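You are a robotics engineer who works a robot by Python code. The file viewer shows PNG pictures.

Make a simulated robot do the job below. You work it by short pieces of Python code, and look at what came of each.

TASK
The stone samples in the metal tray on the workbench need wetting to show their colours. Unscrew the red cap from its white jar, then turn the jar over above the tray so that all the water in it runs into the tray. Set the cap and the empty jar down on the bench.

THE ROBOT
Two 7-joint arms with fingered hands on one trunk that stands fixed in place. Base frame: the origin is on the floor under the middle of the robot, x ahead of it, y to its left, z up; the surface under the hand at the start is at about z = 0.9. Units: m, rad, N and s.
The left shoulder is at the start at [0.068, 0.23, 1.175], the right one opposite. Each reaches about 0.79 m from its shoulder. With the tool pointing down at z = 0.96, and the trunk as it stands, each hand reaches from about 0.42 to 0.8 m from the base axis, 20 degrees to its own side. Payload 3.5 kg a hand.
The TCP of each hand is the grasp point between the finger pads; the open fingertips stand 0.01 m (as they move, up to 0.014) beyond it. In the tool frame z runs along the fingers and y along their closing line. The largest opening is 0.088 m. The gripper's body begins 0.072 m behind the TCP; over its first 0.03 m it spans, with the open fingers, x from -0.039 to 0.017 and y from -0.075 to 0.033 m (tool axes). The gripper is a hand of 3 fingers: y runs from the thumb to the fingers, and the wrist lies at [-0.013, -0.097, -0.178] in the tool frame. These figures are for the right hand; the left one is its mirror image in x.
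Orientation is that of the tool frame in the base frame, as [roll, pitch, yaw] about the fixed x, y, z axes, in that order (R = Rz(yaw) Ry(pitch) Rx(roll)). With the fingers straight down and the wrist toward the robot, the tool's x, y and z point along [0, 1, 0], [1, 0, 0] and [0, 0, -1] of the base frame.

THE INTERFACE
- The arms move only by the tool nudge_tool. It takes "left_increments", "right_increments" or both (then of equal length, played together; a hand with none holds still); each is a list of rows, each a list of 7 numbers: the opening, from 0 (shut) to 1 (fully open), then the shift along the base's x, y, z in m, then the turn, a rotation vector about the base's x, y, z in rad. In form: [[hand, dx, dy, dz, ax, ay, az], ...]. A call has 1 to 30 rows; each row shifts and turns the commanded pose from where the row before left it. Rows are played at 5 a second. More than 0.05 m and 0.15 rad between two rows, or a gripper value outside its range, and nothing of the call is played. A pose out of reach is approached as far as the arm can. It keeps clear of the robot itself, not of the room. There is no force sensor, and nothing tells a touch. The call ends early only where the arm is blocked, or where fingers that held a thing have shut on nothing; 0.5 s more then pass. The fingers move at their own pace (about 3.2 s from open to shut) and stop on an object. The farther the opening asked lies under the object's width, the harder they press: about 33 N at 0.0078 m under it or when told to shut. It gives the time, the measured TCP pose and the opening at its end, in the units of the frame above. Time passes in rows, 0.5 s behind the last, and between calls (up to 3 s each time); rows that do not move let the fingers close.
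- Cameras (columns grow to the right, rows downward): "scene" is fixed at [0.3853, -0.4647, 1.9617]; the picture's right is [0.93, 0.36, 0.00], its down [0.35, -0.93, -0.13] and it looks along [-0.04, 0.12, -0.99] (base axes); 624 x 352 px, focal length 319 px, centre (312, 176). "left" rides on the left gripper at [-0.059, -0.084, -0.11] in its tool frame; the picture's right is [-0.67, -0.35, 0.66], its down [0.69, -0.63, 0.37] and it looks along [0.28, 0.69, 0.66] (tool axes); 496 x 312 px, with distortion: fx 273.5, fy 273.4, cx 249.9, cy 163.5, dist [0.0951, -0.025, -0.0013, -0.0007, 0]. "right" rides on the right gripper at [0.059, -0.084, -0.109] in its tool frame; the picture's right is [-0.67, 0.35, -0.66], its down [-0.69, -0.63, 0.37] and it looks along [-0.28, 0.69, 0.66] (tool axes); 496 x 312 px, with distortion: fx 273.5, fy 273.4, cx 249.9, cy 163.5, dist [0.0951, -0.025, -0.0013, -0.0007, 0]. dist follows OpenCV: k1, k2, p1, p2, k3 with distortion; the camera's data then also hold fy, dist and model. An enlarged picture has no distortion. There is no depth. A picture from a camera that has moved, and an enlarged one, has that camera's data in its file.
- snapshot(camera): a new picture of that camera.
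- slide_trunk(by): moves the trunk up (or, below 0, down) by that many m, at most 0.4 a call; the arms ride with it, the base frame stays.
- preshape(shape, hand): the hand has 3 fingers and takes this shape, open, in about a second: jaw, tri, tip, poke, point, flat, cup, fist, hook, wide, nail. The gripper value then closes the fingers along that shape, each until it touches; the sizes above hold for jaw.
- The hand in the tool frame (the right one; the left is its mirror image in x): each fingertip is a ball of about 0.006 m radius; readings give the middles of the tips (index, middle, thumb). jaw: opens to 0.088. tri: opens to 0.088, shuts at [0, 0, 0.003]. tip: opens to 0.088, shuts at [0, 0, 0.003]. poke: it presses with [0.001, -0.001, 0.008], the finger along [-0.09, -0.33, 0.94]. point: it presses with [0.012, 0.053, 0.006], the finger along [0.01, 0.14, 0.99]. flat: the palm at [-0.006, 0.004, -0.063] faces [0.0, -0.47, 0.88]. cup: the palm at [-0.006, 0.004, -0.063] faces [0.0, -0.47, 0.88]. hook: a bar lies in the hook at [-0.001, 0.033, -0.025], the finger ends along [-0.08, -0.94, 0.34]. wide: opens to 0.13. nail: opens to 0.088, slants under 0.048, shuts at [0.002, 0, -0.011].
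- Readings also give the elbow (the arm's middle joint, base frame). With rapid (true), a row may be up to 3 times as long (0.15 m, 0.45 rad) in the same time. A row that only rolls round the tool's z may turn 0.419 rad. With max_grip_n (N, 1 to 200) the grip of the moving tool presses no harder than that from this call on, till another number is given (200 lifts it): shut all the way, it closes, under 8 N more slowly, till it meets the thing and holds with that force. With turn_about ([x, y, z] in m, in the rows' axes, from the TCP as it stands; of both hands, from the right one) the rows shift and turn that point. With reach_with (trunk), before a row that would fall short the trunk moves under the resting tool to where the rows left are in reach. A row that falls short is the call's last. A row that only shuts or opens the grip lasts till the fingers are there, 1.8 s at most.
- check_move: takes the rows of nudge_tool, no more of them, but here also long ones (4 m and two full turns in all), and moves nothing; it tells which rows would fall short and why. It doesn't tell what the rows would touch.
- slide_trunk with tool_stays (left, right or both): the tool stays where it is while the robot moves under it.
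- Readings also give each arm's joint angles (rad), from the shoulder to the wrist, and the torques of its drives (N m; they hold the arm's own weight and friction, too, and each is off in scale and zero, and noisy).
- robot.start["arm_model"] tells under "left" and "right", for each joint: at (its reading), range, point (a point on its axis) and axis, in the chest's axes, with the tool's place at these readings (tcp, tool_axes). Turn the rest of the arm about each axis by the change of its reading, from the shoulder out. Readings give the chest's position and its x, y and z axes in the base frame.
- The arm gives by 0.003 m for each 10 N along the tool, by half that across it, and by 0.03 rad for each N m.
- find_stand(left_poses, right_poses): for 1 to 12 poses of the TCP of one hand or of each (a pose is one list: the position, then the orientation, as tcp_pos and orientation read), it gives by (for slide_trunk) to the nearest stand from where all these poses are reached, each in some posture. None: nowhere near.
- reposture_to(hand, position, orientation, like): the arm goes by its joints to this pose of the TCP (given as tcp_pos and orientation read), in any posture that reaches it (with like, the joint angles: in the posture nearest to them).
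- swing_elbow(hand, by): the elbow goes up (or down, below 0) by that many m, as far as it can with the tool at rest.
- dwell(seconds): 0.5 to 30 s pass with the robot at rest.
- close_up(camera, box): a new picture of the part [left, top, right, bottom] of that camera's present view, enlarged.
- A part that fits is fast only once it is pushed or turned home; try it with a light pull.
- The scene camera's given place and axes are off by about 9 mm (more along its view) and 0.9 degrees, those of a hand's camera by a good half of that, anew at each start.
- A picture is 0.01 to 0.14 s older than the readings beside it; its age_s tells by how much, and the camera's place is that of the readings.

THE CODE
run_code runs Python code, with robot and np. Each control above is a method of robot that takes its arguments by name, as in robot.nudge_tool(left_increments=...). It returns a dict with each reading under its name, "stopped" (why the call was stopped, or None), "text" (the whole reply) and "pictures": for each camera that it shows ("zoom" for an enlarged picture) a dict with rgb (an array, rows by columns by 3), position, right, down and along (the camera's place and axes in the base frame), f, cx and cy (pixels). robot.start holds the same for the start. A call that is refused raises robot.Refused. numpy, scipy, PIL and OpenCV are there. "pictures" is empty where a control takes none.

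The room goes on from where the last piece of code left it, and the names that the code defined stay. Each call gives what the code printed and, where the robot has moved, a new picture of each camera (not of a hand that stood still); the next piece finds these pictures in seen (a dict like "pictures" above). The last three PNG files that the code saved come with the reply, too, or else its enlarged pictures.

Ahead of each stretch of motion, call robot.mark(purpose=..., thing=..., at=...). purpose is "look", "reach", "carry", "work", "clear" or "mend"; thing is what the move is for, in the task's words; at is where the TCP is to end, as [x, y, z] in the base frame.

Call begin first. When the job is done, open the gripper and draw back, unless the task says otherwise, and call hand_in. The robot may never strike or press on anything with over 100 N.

Request:
begin()

```text
The code runs in /workdir/runs/start0.
clock: 0.0
left_tcp_pos: [0.3995, -0.0694, 1.2494]
left_orientation: [-3.141, -0.001, 1.572]
left_width: 0.0877
left_shape: jaw
left_fingertips: [[-0.0047, 0.0491, 0.0025], [0.0086, 0.05, 0.0023], [-0.0002, -0.0493, 0.001]]
left_joint angles: [2.517, 0.639, -1.407, 1.621, 2.379, -1.908, 2.143]
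left_joint torques: [10.17, 5.25, 3.85, -4.07, -0.34, -0.1, 0.03]
left_elbow: [0.2708, 0.2295, 1.4012]
right_tcp_pos: [0.3274, -0.4548, 1.2805]
right_orientation: [-3.14, 0.001, 1.572]
right_width: 0.0878
right_shape: jaw
right_fingertips: [[0.0048, 0.0494, 0.0022], [-0.0089, 0.0498, 0.0032], [0.0007, -0.0499, 0.0012]]
right_joint angles: [2.421, 0.339, 1.379, 1.831, 0.407, 2.529, 0.45]
right_joint torques: [8.43, -0.69, -3.21, -2.51, 0.24, 0.48, -0.04]
right_elbow: [0.2931, -0.1995, 1.3737]
trunk travel left (down, up): [-0.224, 0.23]
chest position: [0.0137, -0.0025, 1.1481]
chest axes: [[0.9897, 0.0005, -0.1431], [-0.0004, 1.0, 0.001], [0.1431, -0.0009, 0.9897]]
at 0 s; pictures: scene, right, left
```

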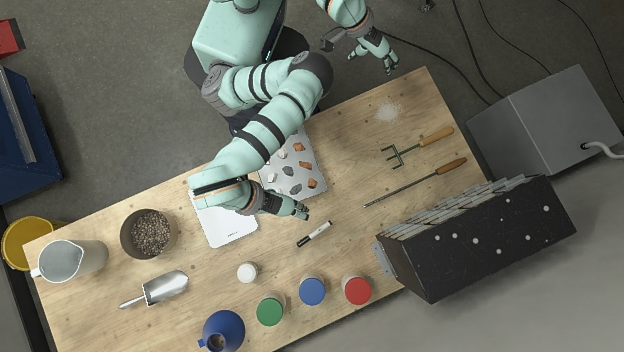

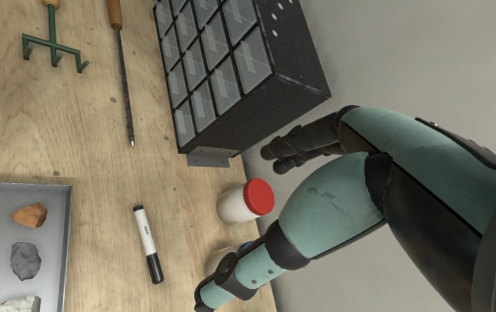

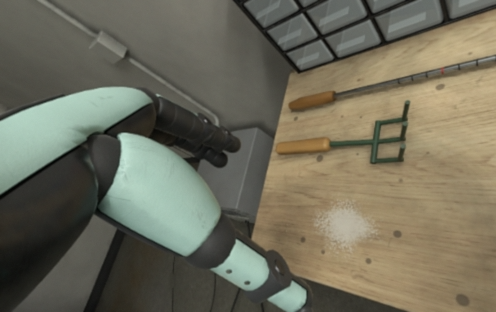

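```python
import numpy as np, cv2, json
from PIL import Image
print(robot.start.keys())
print(robot.start['text'])
print(json.dumps(robot.start['arm_model'],default=lambda o:np.asarray(o).tolist()))
for k,p in robot.start['pictures'].items():
    print(k,{a:b for a,b in p.items() if a!='rgb'})
r=robot.close_up(camera='scene',box=[220,215,400,335]); z1=r['pictures']['zoom']; print({a:b for a,b in z1.items() if a!='rgb'}, z1['rgb'].shape)
r=robot.close_up(camera='scene',box=[220,100,400,220]); z2=r['pictures']['zoom']
r=robot.close_up(camera='right',box=[180,150,310,260]); z3=r['pictures']['zoom']
```

```text
dict_keys(['stopped', 'text', 'clock', 'left_tcp_pos', 'left_orientation', 'left_width', 'left_shape', 'left_fingertips', 'left_joint angles', 'left_joint torques', 'left_elbow', 'right_tcp_pos', 'right_orientation', 'right_width', 'right_shape', 'right_fingertips', 'right_joint angles', 'right_joint torques', 'right_elbow', 'trunk travel left (down, up)', 'chest position', 'chest axes', 'pictures', 'arm_model'])
clock: 0.0
left_tcp_pos: [0.3995, -0.0694, 1.2494]
left_orientation: [-3.141, -0.001, 1.572]
left_width: 0.0877
left_shape: jaw
left_fingertips: [[-0.0047, 0.0491, 0.0025], [0.0086, 0.05, 0.0023], [-0.0002, -0.0493, 0.001]]
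left_joint angles: [2.517, 0.639, -1.407, 1.621, 2.379, -1.908, 2.143]
left_joint torques: [10.17, 5.25, 3.85, -4.07, -0.34, -0.1, 0.03]
left_elbow: [0.2708, 0.2295, 1.4012]
right_tcp_pos: [0.3274, -0.4548, 1.2805]
right_orientation: [-3.14, 0.001, 1.572]
right_width: 0.0878
right_shape: jaw
right_fingertips: [[0.0048, 0.0494, 0.0022], [-0.0089, 0.0498, 0.0032], [0.0007, -0.0499, 0.0012]]
right_joint angles: [2.421, 0.339, 1.379, 1.831, 0.407, 2.529, 0.45]
right_joint torques: [8.43, -0.69, -3.21, -2.51, 0.24, 0.48, -0.04]
right_elbow: [0.2931, -0.1995, 1.3737]
trunk travel left (down, up): [-0.224, 0.23]
chest position: [0.0137, -0.0025, 1.1481]
chest axes: [[0.9897, 0.0005, -0.1431], [-0.0004, 1.0, 0.001], [0.1431, -0.0009, 0.9897]]
{"left": {"at": [2.51676, 0.63897, -1.40639, 1.62141, 2.37906, -1.90764, 2.14396], "range": [[-1.15192, 2.96706], [-0.40143, 2.56563], [-2.56563, 2.56563], [0.03491, 2.51327], [-2.86234, 2.86234], [-2.86234, 2.86234], [-3.00197, 3.00197]], "point": [[0.0367, 0.1741, 0.0007], [0.0483, 0.2309, 0.0351], [0.0979, 0.2392, 0.1102], [0.2155, 0.2299, 0.2873], [0.2342, 0.1398, 0.314], [0.2403, -0.0545, 0.3198], [0.2794, -0.0545, 0.2811]], "axis": [[0.0007, -0.9556, -0.2946], [-0.8126, -0.1722, 0.5568], [-0.5495, -0.0924, -0.8304], [0.8334, 0.0095, -0.5525], [-0.031, 0.9991, -0.0297], [-0.8674, 0.4687, -0.1671], [-0.7114, 0.0011, 0.7028]], "slides": [false, false, false, false, false, false, false], "tcp": [0.362, -0.0674, 0.1579], "tool_axes": [[-0.0005, 1.0, -0.0021], [0.9894, 0.0008, 0.1452], [0.1452, -0.002, -0.9894]]}, "right": {"at": [2.42147, 0.33877, 1.37898, 1.83068, 0.40631, 2.52985, 0.45012], "range": [[-1.15192, 2.96706], [-0.40143, 2.56563], [-2.56563, 2.56563], [0.03491, 2.51327], [-2.86234, 2.86234], [-2.86234, 2.86234], [-3.00197, 3.00197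]], "point": [[0.0367, -0.1719, 0.001], [0.0497, -0.229, 0.0344], [0.1091, -0.2122, 0.1005], [0.2427, -0.1993, 0.2655], [0.2294, -0.2855, 0.3055], [0.1647, -0.4654, 0.3409], [0.2038, -0.4654, 0.3022]], "axis": [[-0.0009, -0.9551, 0.2964], [0.7534, -0.1956, -0.6278], [0.6571, 0.1855, 0.7306], [0.7345, -0.3756, -0.5652], [-0.3326, -0.9252, 0.1825], [0.6203, -0.78, -0.0829], [0.7108, -0.0012, -0.7034]], "slides": [false, false, false, false, false, false, false], "tcp": [0.2862, -0.453, 0.1789], "tool_axes": [[0.0003, 1.0, -0.0015], [0.9895, -0.0001, 0.1443], [0.1443, -0.0015, -0.9895]]}}
scene {'position': array([ 0.3853, -0.4647,  1.9617]), 'right': array([0.9347, 0.3554, 0.    ]), 'down': array([ 0.3525, -0.9272, -0.1265]), 'along': array([-0.045 ,  0.1183, -0.992 ]), 'f': 318.6, 'cx': 312.0, 'cy': 176.0, 'age_s': 0.034}
right {'position': array([ 0.246 , -0.3965,  1.3907]), 'right': array([ 0.3481, -0.6705,  0.6552]), 'down': array([-0.6293, -0.6852, -0.3668]), 'along': array([ 0.6949, -0.2846, -0.6604]), 'f': 273.5, 'cx': 249.9, 'cy': 163.5, 'fy': 273.4, 'dist': array([ 0.0951, -0.025 , -0.0013, -0.0007,  0.    ]), 'model': 'radial', 'age_s': 0.03}
left {'position': array([ 0.3159, -0.1269,  1.3602]), 'right': array([-0.3479, -0.6704, -0.6553]), 'down': array([-0.6304,  0.6846, -0.3656]), 'along': array([ 0.6938,  0.2859, -0.661 ]), 'f': 273.5, 'cx': 249.9, 'cy': 163.5, 'fy': 273.4, 'dist': array([ 0.0951, -0.025 , -0.0013, -0.0007,  0.    ]), 'model': 'radial', 'age_s': 0.035}
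{'position': array([ 0.3853, -0.4647,  1.9617]), 'right': array([0.9347, 0.3554, 0.    ]), 'down': array([ 0.3525, -0.9272, -0.1265]), 'along': array([-0.045 ,  0.1183, -0.992 ]), 'f': 934.7, 'cx': 317.9, 'cy': -114.4, 'age_s': 0.034} (352, 624, 3)
at 0 s; pictures: 002_zoom.png, 003_zoom.png, 004_zoom.png
```

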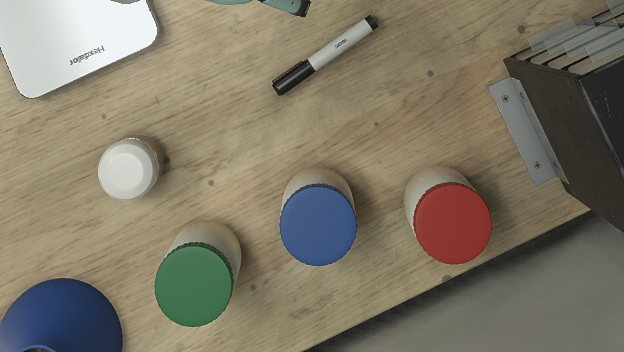

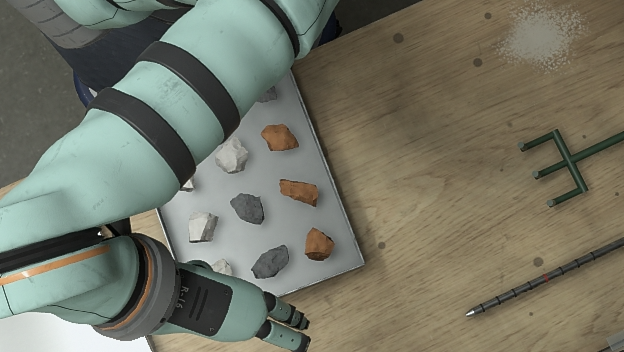

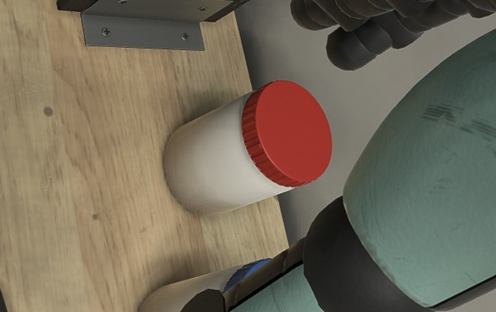

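```python
from scipy.spatial.transform import Rotation as Rot
np.set_printoptions(precision=4,suppress=True,linewidth=160)
def ray(p,u,v):
    if 'dist' in p and p.get('dist') is not None:
        K=np.array([[p['f'],0,p['cx']],[0,p.get('fy',p['f']),p['cy']],[0,0,1]])
        x,y=cv2.undistortPoints(np.array([[[u,v]]],float),K,np.array(p['dist']))[0,0]
    else:
        x=(u-p['cx'])/p['f']; y=(v-p['cy'])/p['f']
    d=x*np.array(p['right'])+y*np.array(p['down'])+np.array(p['along'])
    return np.array(p['position']),d/np.linalg.norm(d)
def onz(p,u,v,z):
    o,d=ray(p,u,v); return o+d*(z-o[2])/d[2]
def proj(p,X):
    d=np.atleast_2d(np.array(X,float))-np.array(p['position'])
    c=np.stack([d@np.array(p['right']),d@np.array(p['down']),d@np.array(p['along'])],1)
    K=np.array([[p['f'],0,p['cx']],[0,p.get('fy',p['f']),p['cy']],[0,0,1]])
    dist=np.array(p['dist']) if p.get('dist') is not None else np.zeros(5)
    return cv2.projectPoints(c,np.zeros(3),np.zeros(3),K,dist)[0][:,0]
def tri(*obs):
    A=np.zeros((3,3));b=np.zeros(3);rs=[]
    for p,u,v in obs:
        o,d=ray(p,u,v);M=np.eye(3)-np.outer(d,d);A+=M;b+=M@o;rs.append((M,o))
    X=np.linalg.solve(A,b)
    return X,[float(np.linalg.norm(M@(X-o))) for M,o in rs]
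S0=robot.start['pictures']['scene'];R0=robot.start['pictures']['right'];L0=robot.start['pictures']['left']
print('cap top',tri((z1,453,223),(z3,294,131)))
print('marker tip',tri((z1,375,21),(R0,138,207)))
print('marker end',tri((z1,277,87),(R0,158,281)))
print('rod tip',tri((z2,467,315),(R0,132,146)))
print('tray corner',tri((z2,365,265),(R0,72,185)))
print('stone',tri((z2,319,244),(R0,30,215)))
print('screw',tri((z1,505,98),(z3,106,32)),tri((z1,537,165),(z3,185,36)))
print('powder',tri((z2,541,37),(L0,344,224)))
for n,(u,v) in dict(b1=(25,245),b2=(427,67),b3=(272,352),b4=(400,290),b5=(492,180),scale1=(212,249),scale2=(259,229),scale3=(190,195),white=(246,272),pot=(148,233),dr1=(374,240),dr2=(386,279)).items():
    print(n,onz(S0,u,v,0.9))
for n,(u,v) in dict(t1=(365,265),t2=(291,68),t3=(158,208),t4=(175,260)).items():
    print(n,onz(z2,u,v,0.92))
for n,(u,v) in dict(r=(453,223),b=(318,226),g=(194,286)).items():
    print(n,onz(z1,u,v,1.02))
Image.fromarray(S0['rgb']).resize((1872,1056),Image.LANCZOS).save('s0.png')
```

```text
cap top (array([ 0.5823, -0.6095,  1.0303]), [0.003817570232023127, 0.003817570232023162])
marker tip (array([ 0.4498, -0.4552,  0.9497]), [0.003964208551767328, 0.003964208551767366])
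marker end (array([ 0.3798, -0.5561,  0.942 ]), [0.007205677349941001, 0.007205677349941031])
rod tip (array([ 0.5245, -0.3787,  0.9561]), [0.002302342276679524, 0.002302342276679543])
tray corner (array([ 0.403 , -0.3689,  0.9863]), [0.003413550634647705, 0.0034135506346477714])
stone (array([ 0.3501, -0.3651,  0.984 ]), [0.0034511799210699607, 0.0034511799210698705])
screw (array([ 0.6095, -0.4833,  0.9356]), [0.002888820526625237, 0.002888820526625279]) (array([ 0.6662, -0.5373,  0.9308]), [0.00321191754093868, 0.0032119175409386323])
powder (array([ 0.5048, -0.0429,  0.932 ]), [0.009378842252338503, 0.009378842252338516])
b1 [-0.459  -0.8841  0.9   ]
b2 [0.5775 0.1662 0.9   ]
b3 [ 0.4177 -0.9031  0.9   ]
b4 [ 0.7326 -0.5827  0.9   ]
b5 [ 0.9062 -0.1362  0.9   ]
scale1 [ 0.1174 -0.6786  0.9   ]
scale2 [ 0.2366 -0.5643  0.9   ]
scale3 [-0.0203 -0.5423  0.9   ]
white [ 0.2488 -0.7066  0.9   ]
pot [-0.0993 -0.7059  0.9   ]
dr1 [ 0.602  -0.4634  0.9   ]
dr2 [ 0.6793 -0.5664  0.9   ]
t1 [ 0.4041 -0.3661  0.92  ]
t2 [ 0.2455 -0.1839  0.92  ]
t3 [ 0.1638 -0.3886  0.92  ]
t4 [ 0.2036 -0.4363  0.92  ]
r [ 0.5825 -0.6145  1.02  ]
b [ 0.461  -0.6637  1.02  ]
g [ 0.3692 -0.7581  1.02  ]
at 0 s; pictures: s0.png
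```

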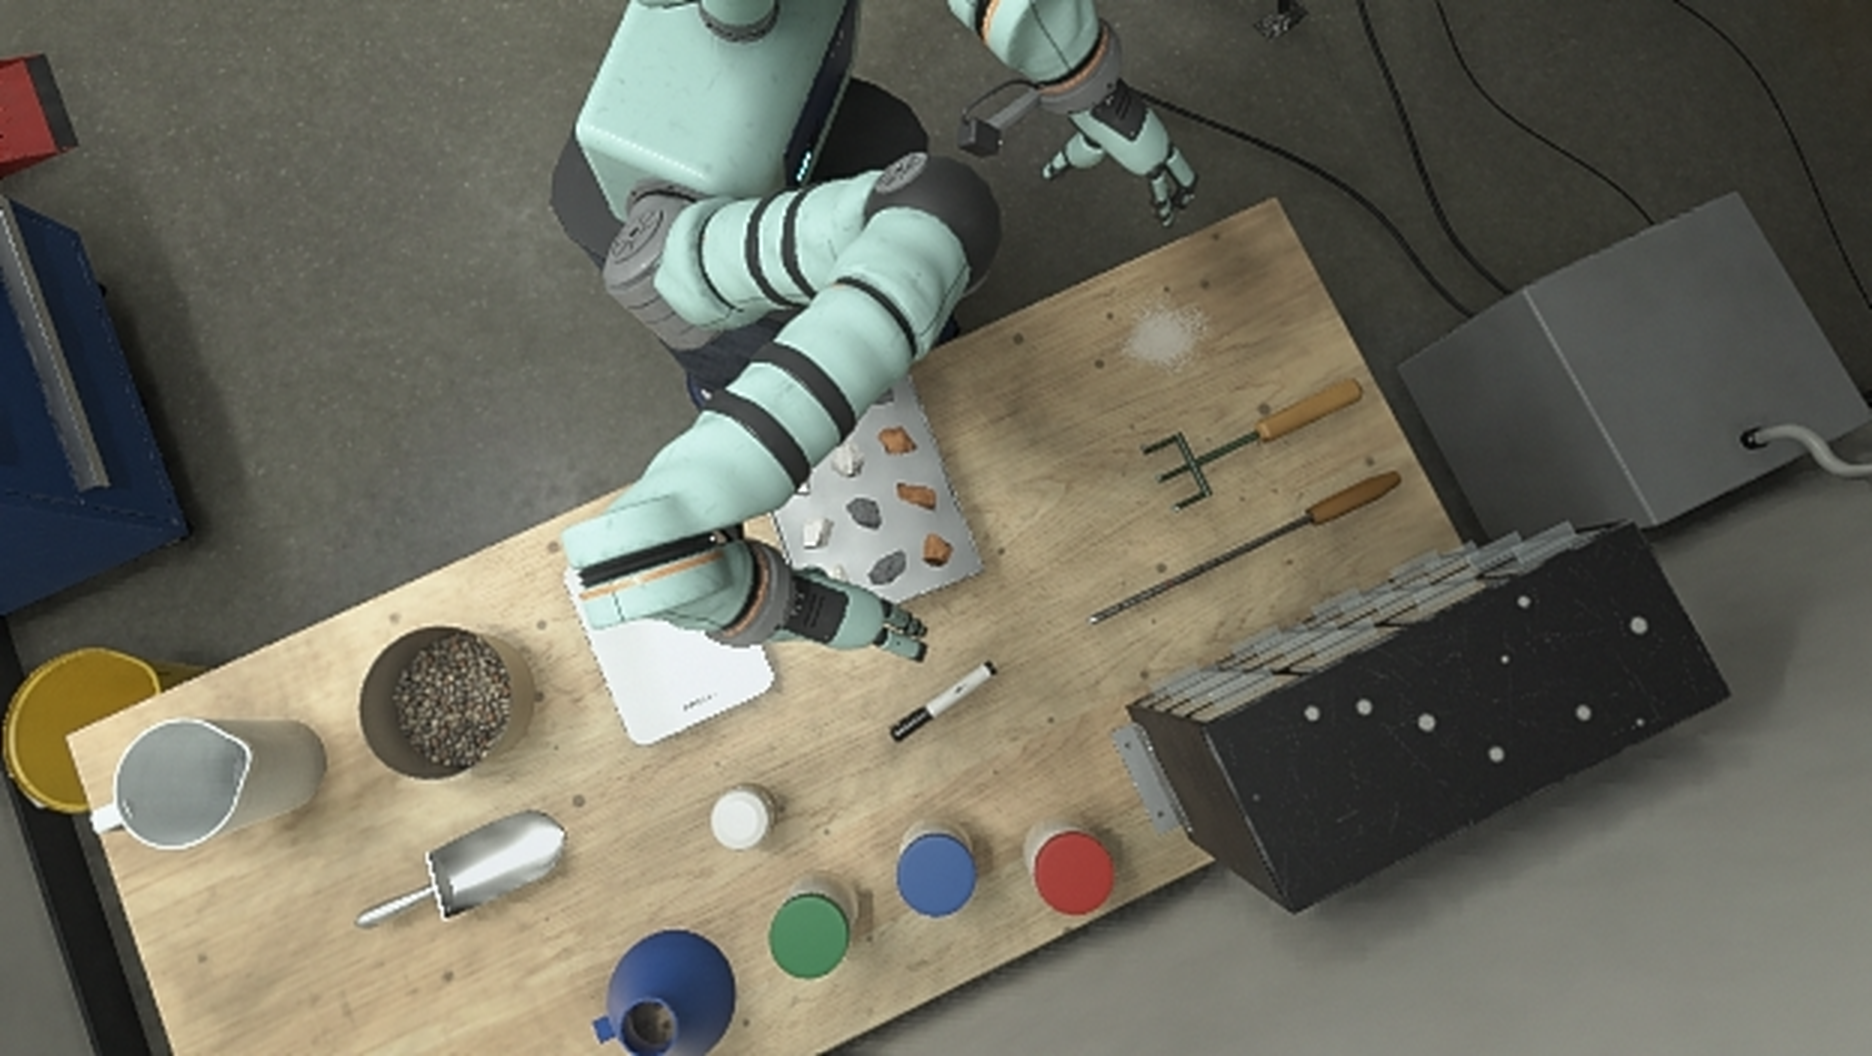

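```python
def zoom(cam,box):
    return robot.close_up(camera=cam,box=[int(b) for b in box])['pictures']['zoom']
def ortho(pics,x0,x1,y0,y1,z,res=0.001):
    xs=np.arange(x0,x1,res);ys=np.arange(y1,y0,-res)
    X,Y=np.meshgrid(xs,ys);P=np.stack([X.ravel(),Y.ravel(),np.full(X.size,z)],1)
    out=np.zeros(X.shape+(3,),np.uint8)
    for p in pics:
        d=P-np.array(p['position'])
        c=np.stack([d@np.array(p['right']),d@np.array(p['down']),d@np.array(p['along'])],1)
        x=c[:,0]/c[:,2];y=c[:,1]/c[:,2]
        ok=(c[:,2]>0.01)&(x*x+y*y<2)
        if p.get('dist') is not None:
            k1,k2,p1,p2,k3=p['dist'];r2=x*x+y*y;s=1+k1*r2+k2*r2*r2
            x,y=x*s+2*p1*x*y+p2*(r2+2*x*x),y*s+p1*(r2+2*y*y)+2*p2*x*y
        u=(x*p['f']+p['cx']).reshape(X.shape).astype(np.float32);v=(y*p.get('fy',p['f'])+p['cy']).reshape(X.shape).astype(np.float32)
        h,w=p['rgb'].shape[:2]
        m=ok.reshape(X.shape)&(u>=0)&(u<=w-1)&(v>=0)&(v<=h-1)
        im=cv2.remap(np.ascontiguousarray(p['rgb']),u,v,cv2.INTER_LINEAR)
        out[m]=im[m]
    return out
def tiles(cam,x0,y0,x1,y1,w,h):
    L=[]
    for y in np.linspace(y0,y1-h,int(np.ceil((y1-y0-h)/(h*0.9)))+1):
        for x in np.linspace(x0,x1-w,int(np.ceil((x1-x0-w)/(w*0.9)))+1):
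            L.append(zoom(cam,[x,y,x+w,y+h]))
    return L
Ts0=tiles('scene',180,20,500,350,156,88)
Tr0=tiles('right',0,0,330,312,165,104)
Tl0=tiles('left',220,0,496,312,165,104)
a=ortho(Ts0,0.0,0.9,-0.85,0.2,0.9);b=ortho(Tr0,0.0,0.9,-0.85,0.2,0.9);c=ortho(Tl0,0.0,0.9,-0.85,0.2,0.9)
Image.fromarray(a).save('a.png');Image.fromarray(b).save('b.png');Image.fromarray(c).save('c.png')
```

```text
at 0 s; pictures: a.png, b.png, c.png
```

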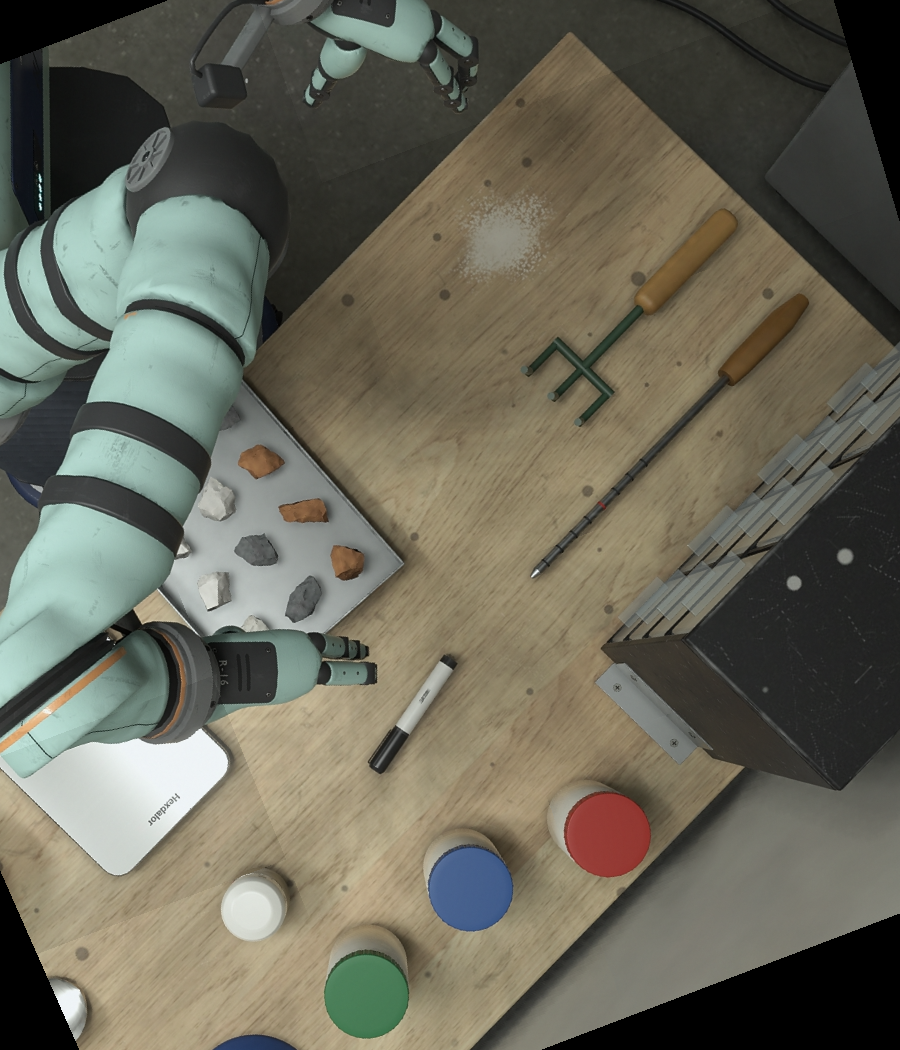

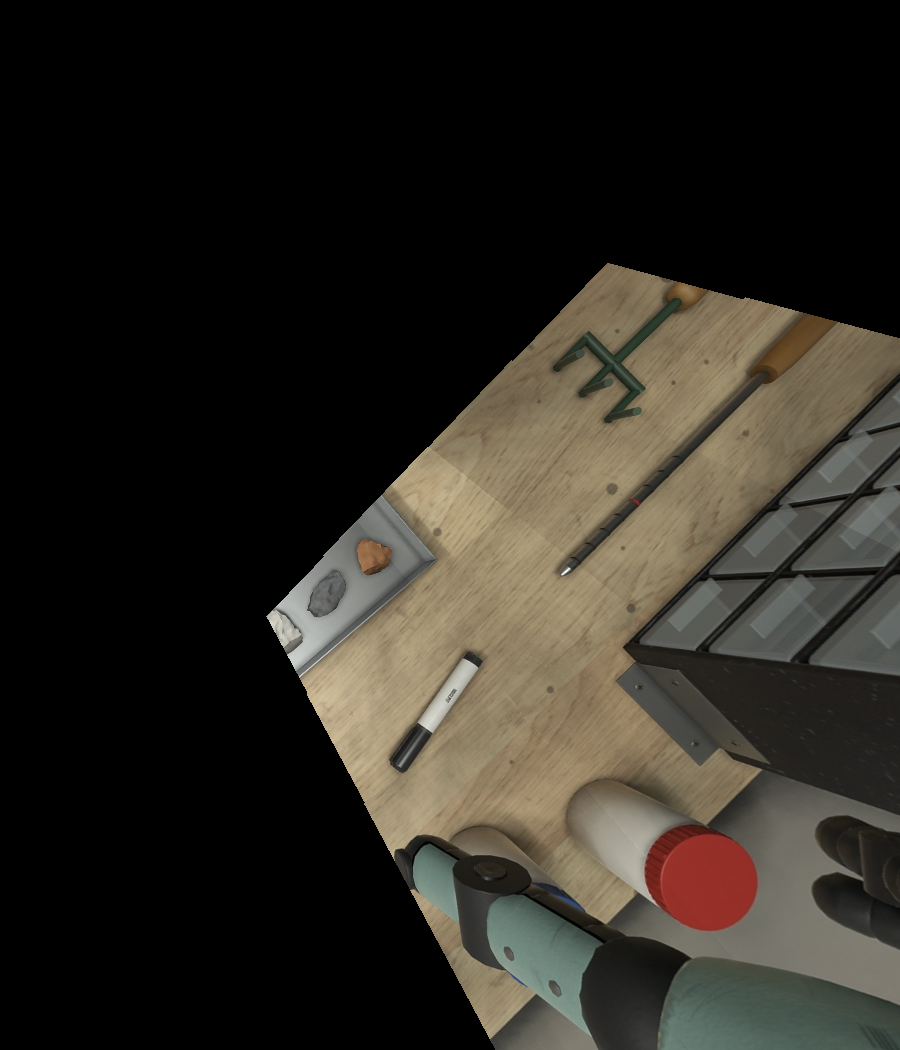

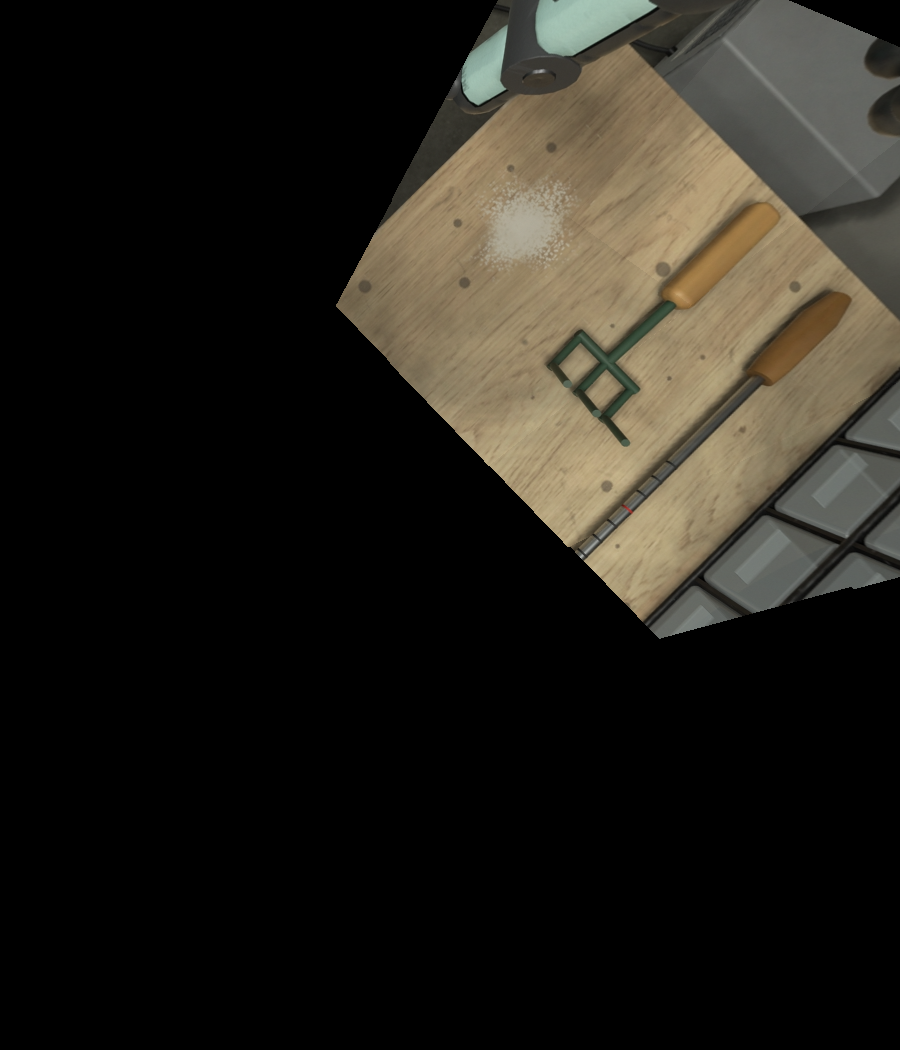

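```python
def pose(r,h):
    return np.array(r[h+'_tcp_pos'],float),Rot.from_euler('xyz',r[h+'_orientation']).as_matrix()
def tips(r,h):
    p,R=pose(r,h);return p+np.array(r[h+'_fingertips'])@R.T
def draw(p,pts,rad=None,scale=2,col=(255,0,0),im=None):
    if im is None: im=cv2.resize(np.ascontiguousarray(p['rgb']),None,fx=scale,fy=scale,interpolation=cv2.INTER_CUBIC)
    for X,(u,v) in zip(np.atleast_2d(pts),proj(p,pts)):
        d=(X-p['position'])@p['along']
        if d<=0 or abs(u)>5000 or abs(v)>5000: continue
        rr=1 if rad is None else int(rad*p['f']/d*scale)
        cv2.circle(im,(int(round((u+.5)*scale-.5)),int(round((v+.5)*scale-.5))),rr,col,1)
    return im
st=robot.start
ims=[]
for h in('left','right'):
    T=tips(st,h);uv=proj(S0,T).mean(0)
    zz=zoom('scene',[uv[0]-56,uv[1]-32,uv[0]+48,uv[1]+27]);ims.append(draw(zz,T,0.006));globals()['zt_'+h]=zz
    print(proj(zz,T)*2)
Image.fromarray(np.vstack(ims)).save('a.png')
Image.fromarray(np.vstack([draw(R0,tips(st,'right'),0.006),draw(L0,tips(st,'left'),0.006)])).save('b.png')
zj_s=zoom('scene',[295,258,399,317]);zj_r=zoom('right',[205,173,288,226])
Image.fromarray(np.vstack([cv2.resize(zj_s['rgb'],(1248,704),interpolation=cv2.INTER_CUBIC),np.pad(cv2.resize(zj_r['rgb'],None,fx=2,fy=2,interpolation=cv2.INTER_CUBIC),((0,0),(0,1248-2*zj_r['rgb'].shape[1]),(0,0)))])).save('c.png')
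```

```text
[[825.0758 469.6723]
 [851.3309 411.1178]
 [365.7661 279.4386]]
[[859.4566 425.8598]
 [834.3668 498.835 ]
 [334.5086 250.3588]]
at 0 s; pictures: a.png, b.png, c.png
```

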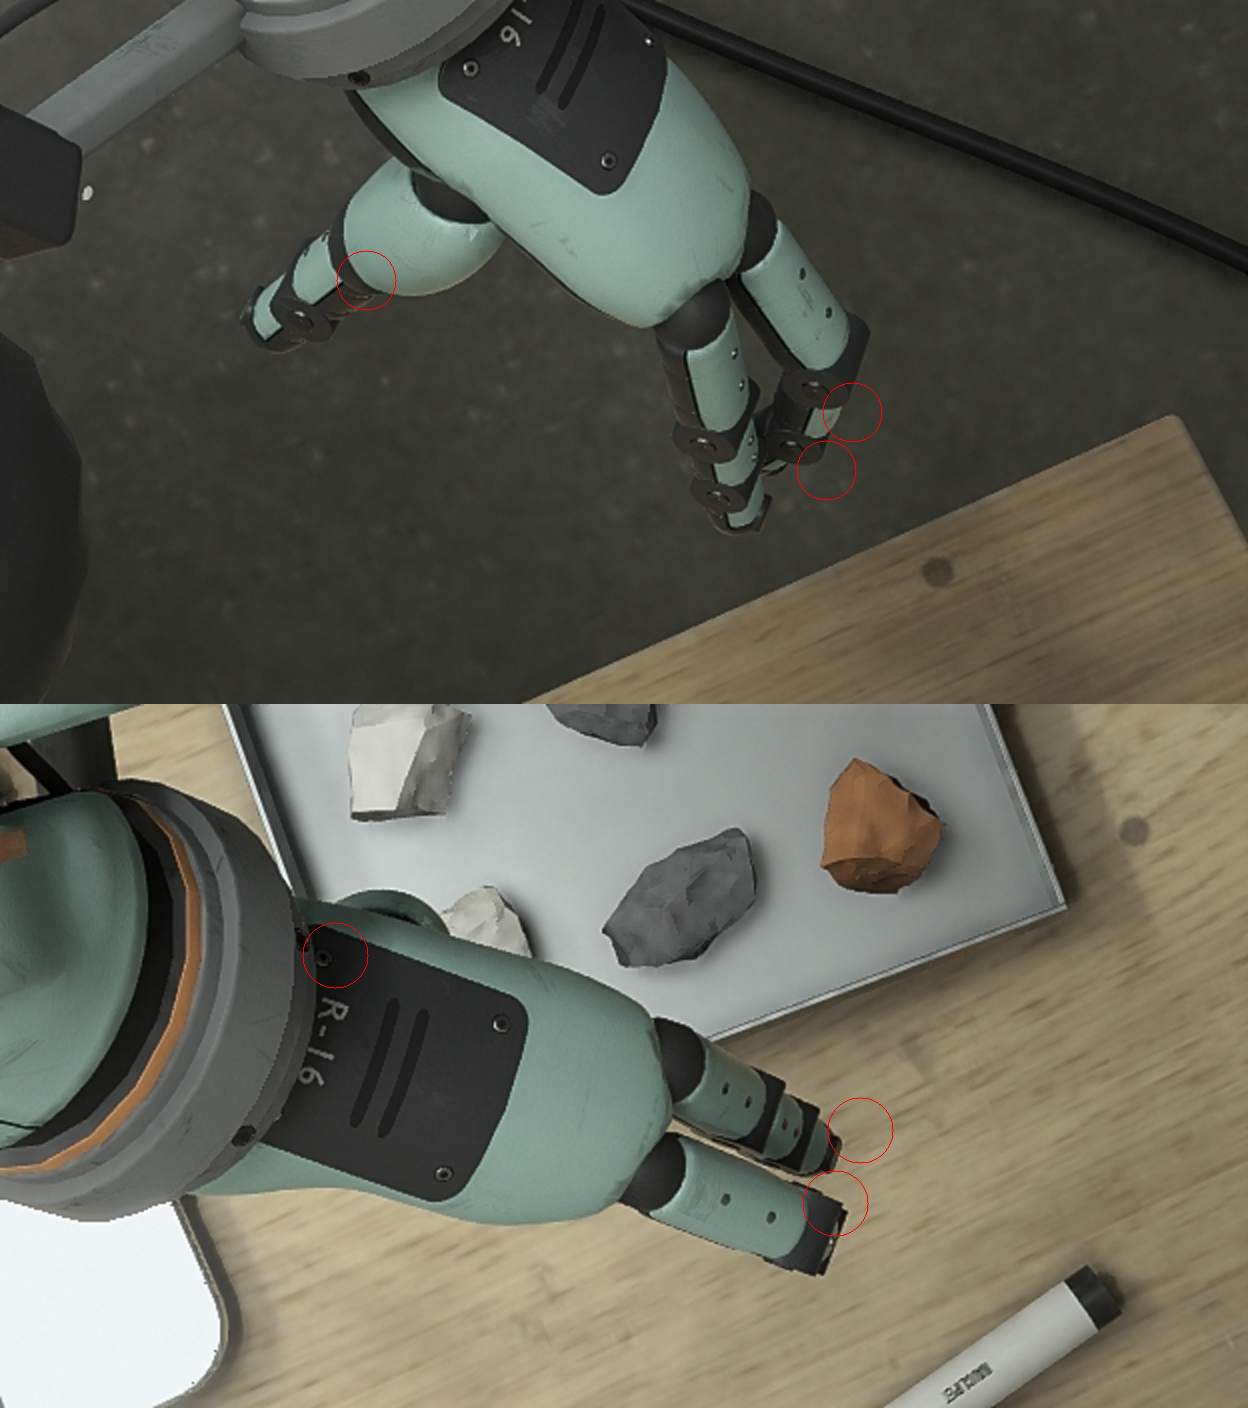

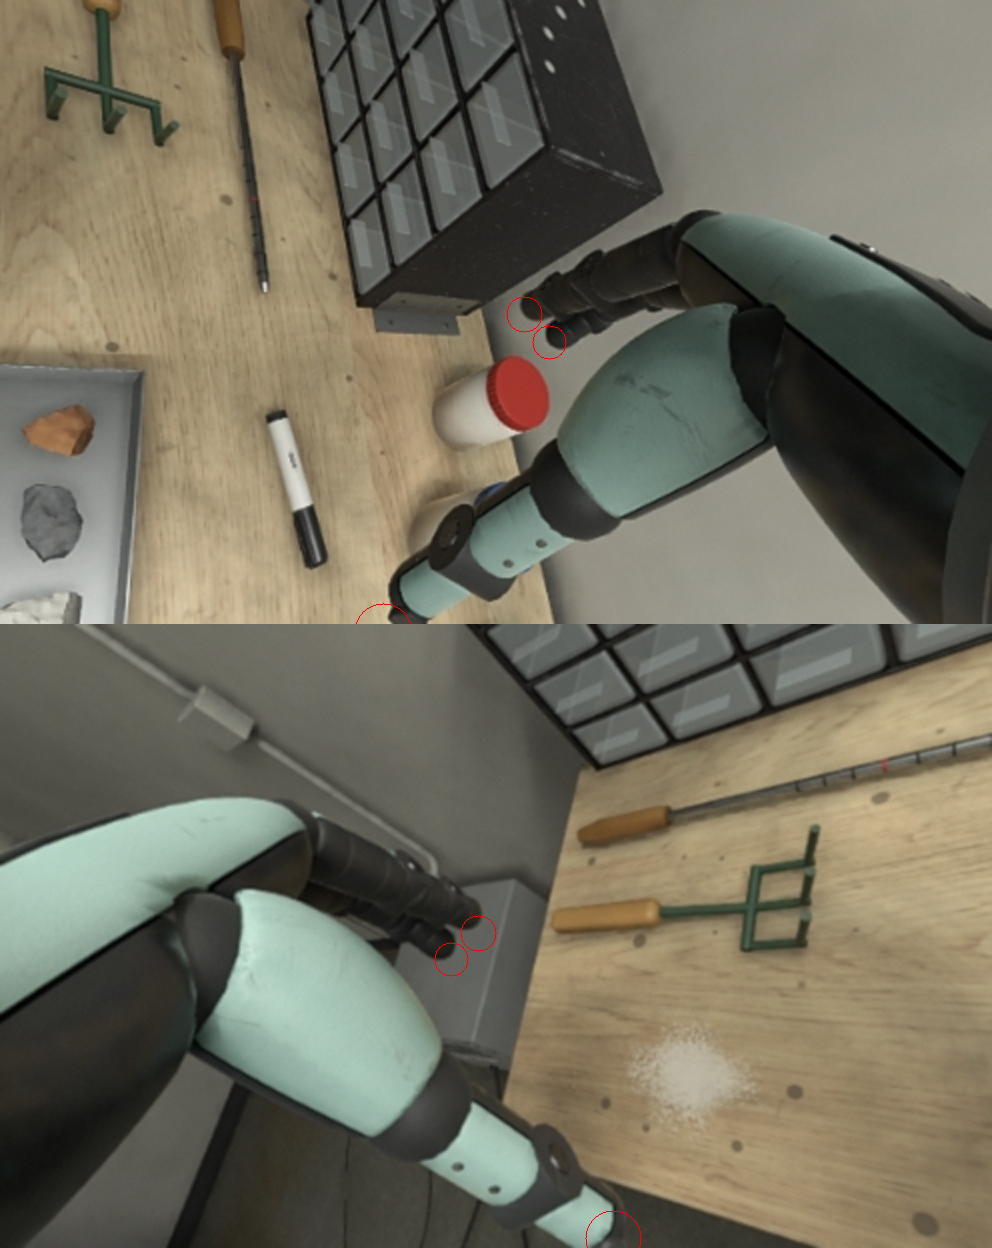

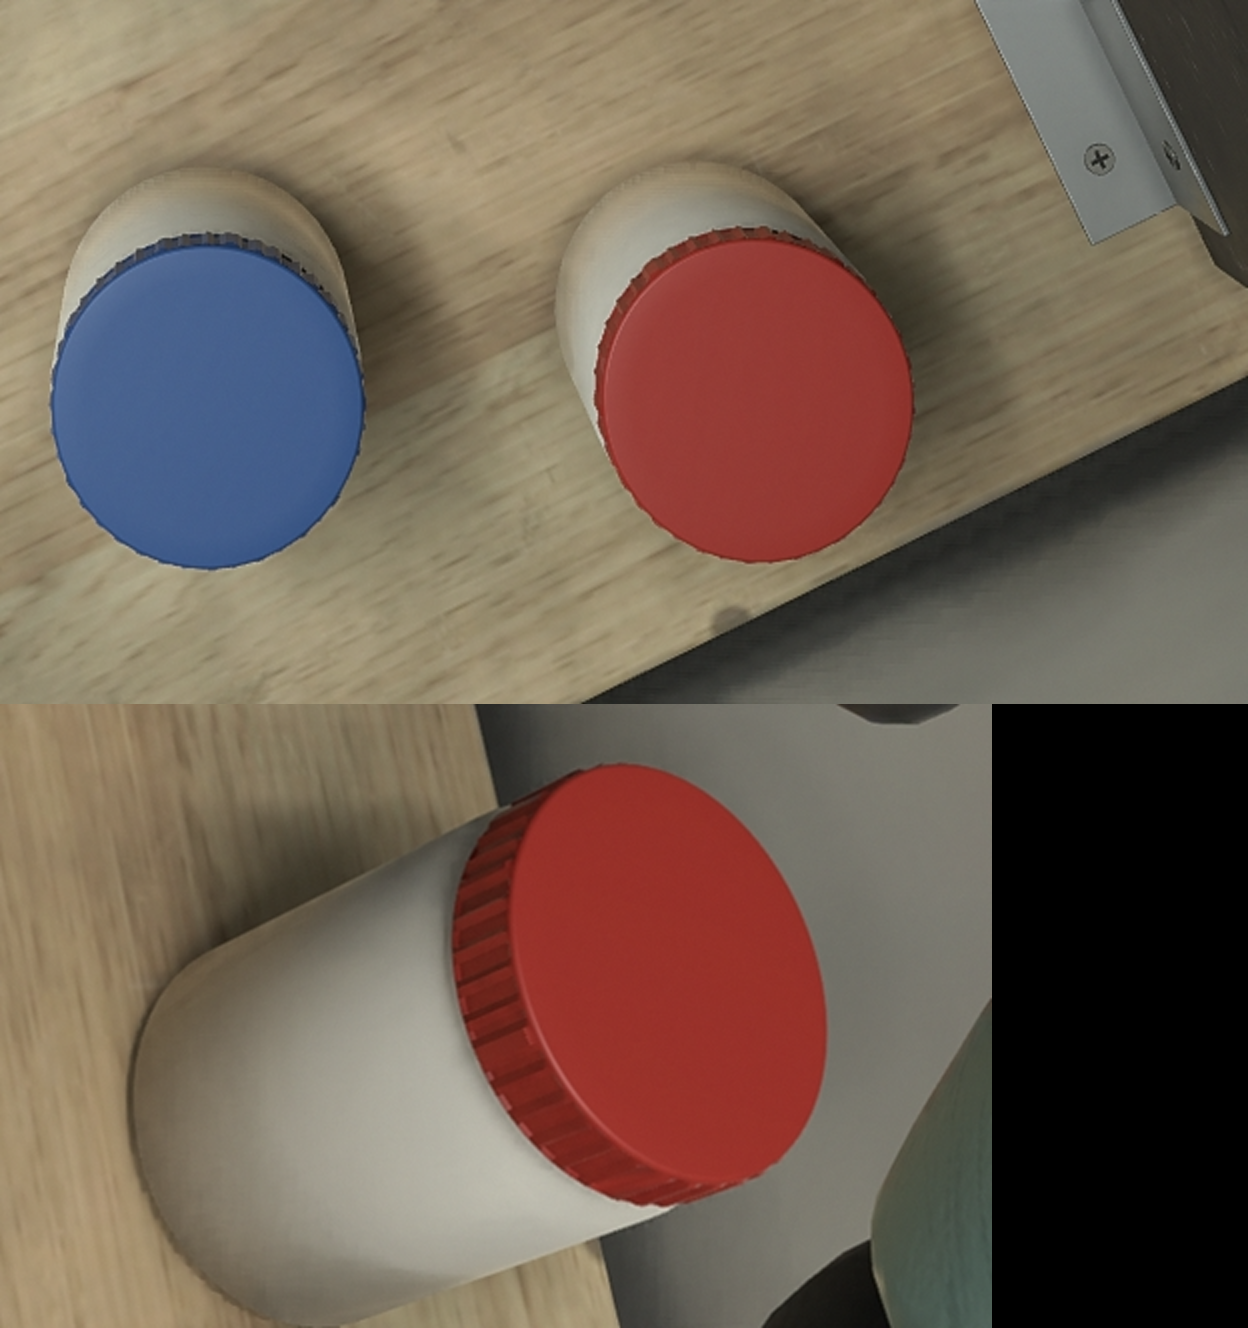

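```python
from scipy.optimize import least_squares
def o2w(u,v,x0=0.0,y1=0.2,z=0.9): return np.array([x0+u*0.001,y1-v*0.001,z])
def blob(im,u,v,r=9):
    g=im.astype(float).mean(2)
    for _ in range(3):
        ui,vi=int(round(u)),int(round(v));w=g[vi-r:vi+r+1,ui-r:ui+r+1]
        bg=np.median(np.r_[w[0],w[-1],w[:,0],w[:,-1]]);d=bg-w;d=np.clip(d-0.5*d[r-3:r+4,r-3:r+4].max(),0,None)
        Y,X=np.mgrid[-r:r+1,-r:r+1];u=ui+(d*X).sum()/d.sum();v=vi+(d*Y).sum()/d.sum()
    return u,v
F={'k1':dict(s=(348,300),l=(365,286)),'k2':dict(s=(444,295),l=(464,283)),'k3':dict(s=(437,237),l=(458,223)),'k4':dict(s=(526,162),l=(551,147)),
'k6':dict(s=(767,294),l=(795,287)),'k7':dict(s=(587,491),l=(607,486),r=(612,489)),'k8':dict(s=(719,434),l=(742,430),r=(745,433)),
'k9':dict(s=(679,364),l=(702,357),r=(706,362)),'k10':dict(s=(646,385),l=(669,378),r=(673,383)),'k11':dict(s=(414,537),r=(437,532)),'k12':dict(s=(609,609),r=(631,608)),
'k13':dict(s=(529,691),r=(550,689)),'k16':dict(s=(492,765),r=(512,762)),'k17':dict(s=(488,183),l=(511,168))}
IM=dict(s=a,r=b,l=c);PP=dict(s=S0,r=R0,l=L0);CN=dict(s='scene',r='right',l='left')
OBS=[] # (cam, pic, dircam, featname or xyz, sigma rad)
def camdir(p,d):
    return np.array([d@p['right'],d@p['down'],d@p['along']])/np.linalg.norm(d)
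for n,o in F.items():
    for k,(u,v) in o.items():
        u,v=blob(IM[k],u,v,8 if n in('k1','k2','k4','k6','k7','k12') else 5)
        OBS.append((CN[k],PP[k],camdir(PP[k],o2w(u,v)-PP[k]['position']),n,0.0012))
def addobs(cam,p,u,v,what,sig):
    OBS.append((cam,p,camdir(p,ray(p,u,v)[1]),what,sig))
TL=tips(st,'left')+[0,0,0.002];TR=tips(st,'right')+[0,0,0.002]
addobs('scene',zt_left,735/2,510/2,TL[0],0.003);addobs('scene',zt_left,272/2,325/2,TL[2],0.003);addobs('scene',zt_right,812/2,441/2,TR[0],0.003)
COR={c_:np.zeros(6) for c_ in('scene','right','left')}
def fix(p,cam,cor=None):
    cor=COR[cam] if cor is None else cor
    A=np.stack([p['right'],p['down'],p['along']],1)
    q=dict(p);q['position']=np.array(p['position'])+A@cor[:3];B=A@Rot.from_rotvec(cor[3:]).as_matrix()
    q['right'],q['down'],q['along']=B.T;return q
def BA():
    global ZB,FE
    names=sorted({o[3] for o in OBS if isinstance(o[3],str)})
    x0=[np.zeros(18),[0.9]]
    for n in names:
        o=[o for o in OBS if isinstance(o[3],str) and o[3]==n][0];p=o[1];d=np.stack([p['right'],p['down'],p['along']],1)@o[2]
        x0.append((p['position']+d*(0.9-p['position'][2])/d[2])[:2])
    x0=np.concatenate(x0);ci=dict(scene=0,right=6,left=12)
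    sg=np.array([.006,.006,.01]+[.0095]*3+([.003,.003,.005]+[.0055]*3)*2)
    def res(x):
        r=[x[:18]/sg,[(x[18]-0.9)/0.02]]
        for cam,p,dc,w,s in OBS:
            q=fix(p,cam,x[ci[cam]:ci[cam]+6])
            X=np.r_[x[19+2*names.index(w):21+2*names.index(w)],x[18]] if isinstance(w,str) else w
            r.append((camdir(q,X-q['position'])-dc)/s)
        return np.concatenate(r)
    s=least_squares(res,x0,loss='soft_l1',f_scale=2.0,x_scale=0.01)
    for c_ in ci: COR[c_]=s.x[ci[c_]:ci[c_]+6]
    ZB=s.x[18];FE={n:np.r_[s.x[19+2*i:21+2*i],ZB] for i,n in enumerate(names)}
    sd=np.sqrt(np.diag(np.linalg.inv(s.jac.T@s.jac)))
    print('cost',s.cost,'ZB',ZB,'+-',sd[18]);print(COR);print('feat sd',sd[19:].mean(),'max res',np.abs(s.fun).max())
BA()
print(FE)
```

```text
cost 6.176981771470384 ZB 0.9055421763318808 +- 0.0062341857495325165
{'scene': array([ 0.002 , -0.0013, -0.0118,  0.0046,  0.0129,  0.0137]), 'right': array([-0.0008,  0.0005, -0.011 ,  0.0013, -0.0031,  0.0002]), 'left': array([ 0.0004,  0.0004,  0.0001, -0.001 , -0.0012, -0.0024])}
feat sd 0.0032719852707691357 max res 2.205557873370074
{'k1': array([ 0.3638, -0.0871,  0.9055]), 'k10': array([ 0.6647, -0.1765,  0.9055]), 'k11': array([ 0.4277, -0.3271,  0.9055]), 'k12': array([ 0.6224, -0.4024,  0.9055]), 'k13': array([ 0.5413, -0.4841,  0.9055]), 'k16': array([ 0.5027, -0.5567,  0.9055]), 'k17': array([0.5073, 0.0305, 0.9055]), 'k2': array([ 0.4621, -0.0826,  0.9055]), 'k3': array([ 0.4551, -0.024 ,  0.9055]), 'k4': array([0.5475, 0.0511, 0.9055]), 'k6': array([ 0.7889, -0.0856,  0.9055]), 'k7': array([ 0.6031, -0.2834,  0.9055]), 'k8': array([ 0.7371, -0.2272,  0.9055]), 'k9': array([ 0.6976, -0.1555,  0.9055])}
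at 0 s; pictures: none, as the robot has not moved
```

```python
def P2(pts,s=2): return [((u+.5)/s-.5,(v+.5)/s-.5) for u,v in pts]
js=fix(zj_s,'scene');jr=fix(zj_r,'right')
dat=[(js,'top',P2([(603,400),(912,400),(757,238),(760,561),(648,287),(868,513)])),(js,'base',P2([(556,305),(697,161),(600,200)])),
(jr,'top',P2([(622,61),(511,201),(827,326),(715,480),(545,366),(760,146)])),(jr,'capb',P2([(453,246),(500,396),(580,476),(660,501)])),(jr,'base',P2([(133,396),(180,539),(155,296),(260,609)]))]
def sil(p,u,v,c):
    o,d=ray(p,u,v);n=np.cross(d,[0,0,1]);n/=np.linalg.norm(n);return abs((np.r_[c,0]-o)@n)
def res(x):
    c=x[:2];zt,zc,rc,rb,zb=x[2:7];r=[]
    for p,k,pts in dat:
        z,rr=dict(top=(zt,rc),capb=(zc,rc+0.0005),base=(zb,rb))[k]
        for u,v in pts: r.append(np.linalg.norm(onz(p,u,v,z)[:2]-c)-rr)
    for u,v in P2([(300,205),(420,147),(450,587),(600,533)]): r.append(sil(jr,u,v,c)-rb)
    return np.array(r)
s=least_squares(res,[0.6,-0.61,1.02,1.0,0.038,0.038,0.905]);print(s.x,s.fun*1000)
Sf=fix(S0,'scene');Rf=fix(R0,'right');Lf=fix(L0,'left');z1f=fix(z1,'scene');z2f=fix(z2,'scene')
print('blue',onz(z1f,318,226,s.x[2]),'green',onz(z1f,194,286,s.x[2]),'white',onz(z1f,128,170,0.97))
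print('tray corner',tri((fix(zt_right,'scene'),1067/2,204/2),(Rf,71.5,185)))
print('cab top front corner',tri((Sf,1203/3,722/3),(Rf,274,73)),'back',tri((Sf,1295/3,912/3),(Rf,331,95)),'bottom',onz(Rf,178,152,ZB),onz(Sf,1128/3,707/3,ZB))
print('marker',onz(z1f,375,21,0.913),onz(z1f,277,87,0.913))
for n,(u,v) in dict(t1=(365,265),t2=(291,68),t3=(158,208),t4=(175,260)).items(): print(n,onz(z2f,u,v,0.935))
print('rake tine tips',tri((Rf,87,63),(Lf,407,102)),tri((Rf,31,46),(Lf,403,146)))
print('rod tip',onz(z2f,467,315,0.91))
for n,(u,v) in dict(b1=(23,245),b2=(425,66),b3=(272,352),b4=(400,288),b5=(492,180)).items(): print(n,onz(Sf,u,v,ZB))
```

```text
[ 0.5946 -0.6124  1.0168  1.0034  0.0376  0.0386  0.9088] [ 0.1364 -0.2865  0.1297  0.0667 -0.3689 -0.368  -0.4302  0.0537 -0.1969  0.2879 -0.8292  0.5402 -0.0408  1.114  -0.1305  0.1625  0.1463 -0.3349 -0.2249
  0.076  -0.2637  0.8742 -0.2074 -0.0336 -0.3765  0.3355  0.1689]
blue [ 0.4694 -0.6594  1.0168] green [ 0.3748 -0.7534  1.0168] white [ 0.2687 -0.6832  0.97  ]
tray corner (array([ 0.4166, -0.3562,  0.9346]), [0.00038275115888600415, 0.00038275115888593725])
cab top front corner (array([ 0.613 , -0.4394,  1.202 ]), [0.0005778019573727078, 0.0005778019573727477]) back (array([ 0.7246, -0.5518,  1.2029]), [0.0006033261105590085, 0.0006033261105589534]) bottom [ 0.6165 -0.44    0.9055] [ 0.6169 -0.4418  0.9055]
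marker [ 0.463  -0.4505  0.913 ] [ 0.3847 -0.5562  0.913 ]
t1 [ 0.4166 -0.3575  0.935 ]
t2 [ 0.2611 -0.1733  0.935 ]
t3 [ 0.177  -0.3766  0.935 ]
t4 [ 0.2159 -0.4246  0.935 ]
rake tine tips (array([ 0.585 , -0.2264,  0.9591]), [0.0008207211457494681, 0.0008207211457495428]) (array([ 0.5334, -0.1755,  0.9619]), [0.00037129466068493735, 0.00037129466068479646])
rod tip [ 0.5452 -0.369   0.91  ]
b1 [-0.4565 -0.8624  0.9055]
b2 [0.5932 0.1816 0.9055]
b3 [ 0.4224 -0.8955  0.9055]
b4 [ 0.7429 -0.5737  0.9055]
b5 [ 0.9293 -0.1307  0.9055]
at 0 s; pictures: none, as the robot has not moved
```

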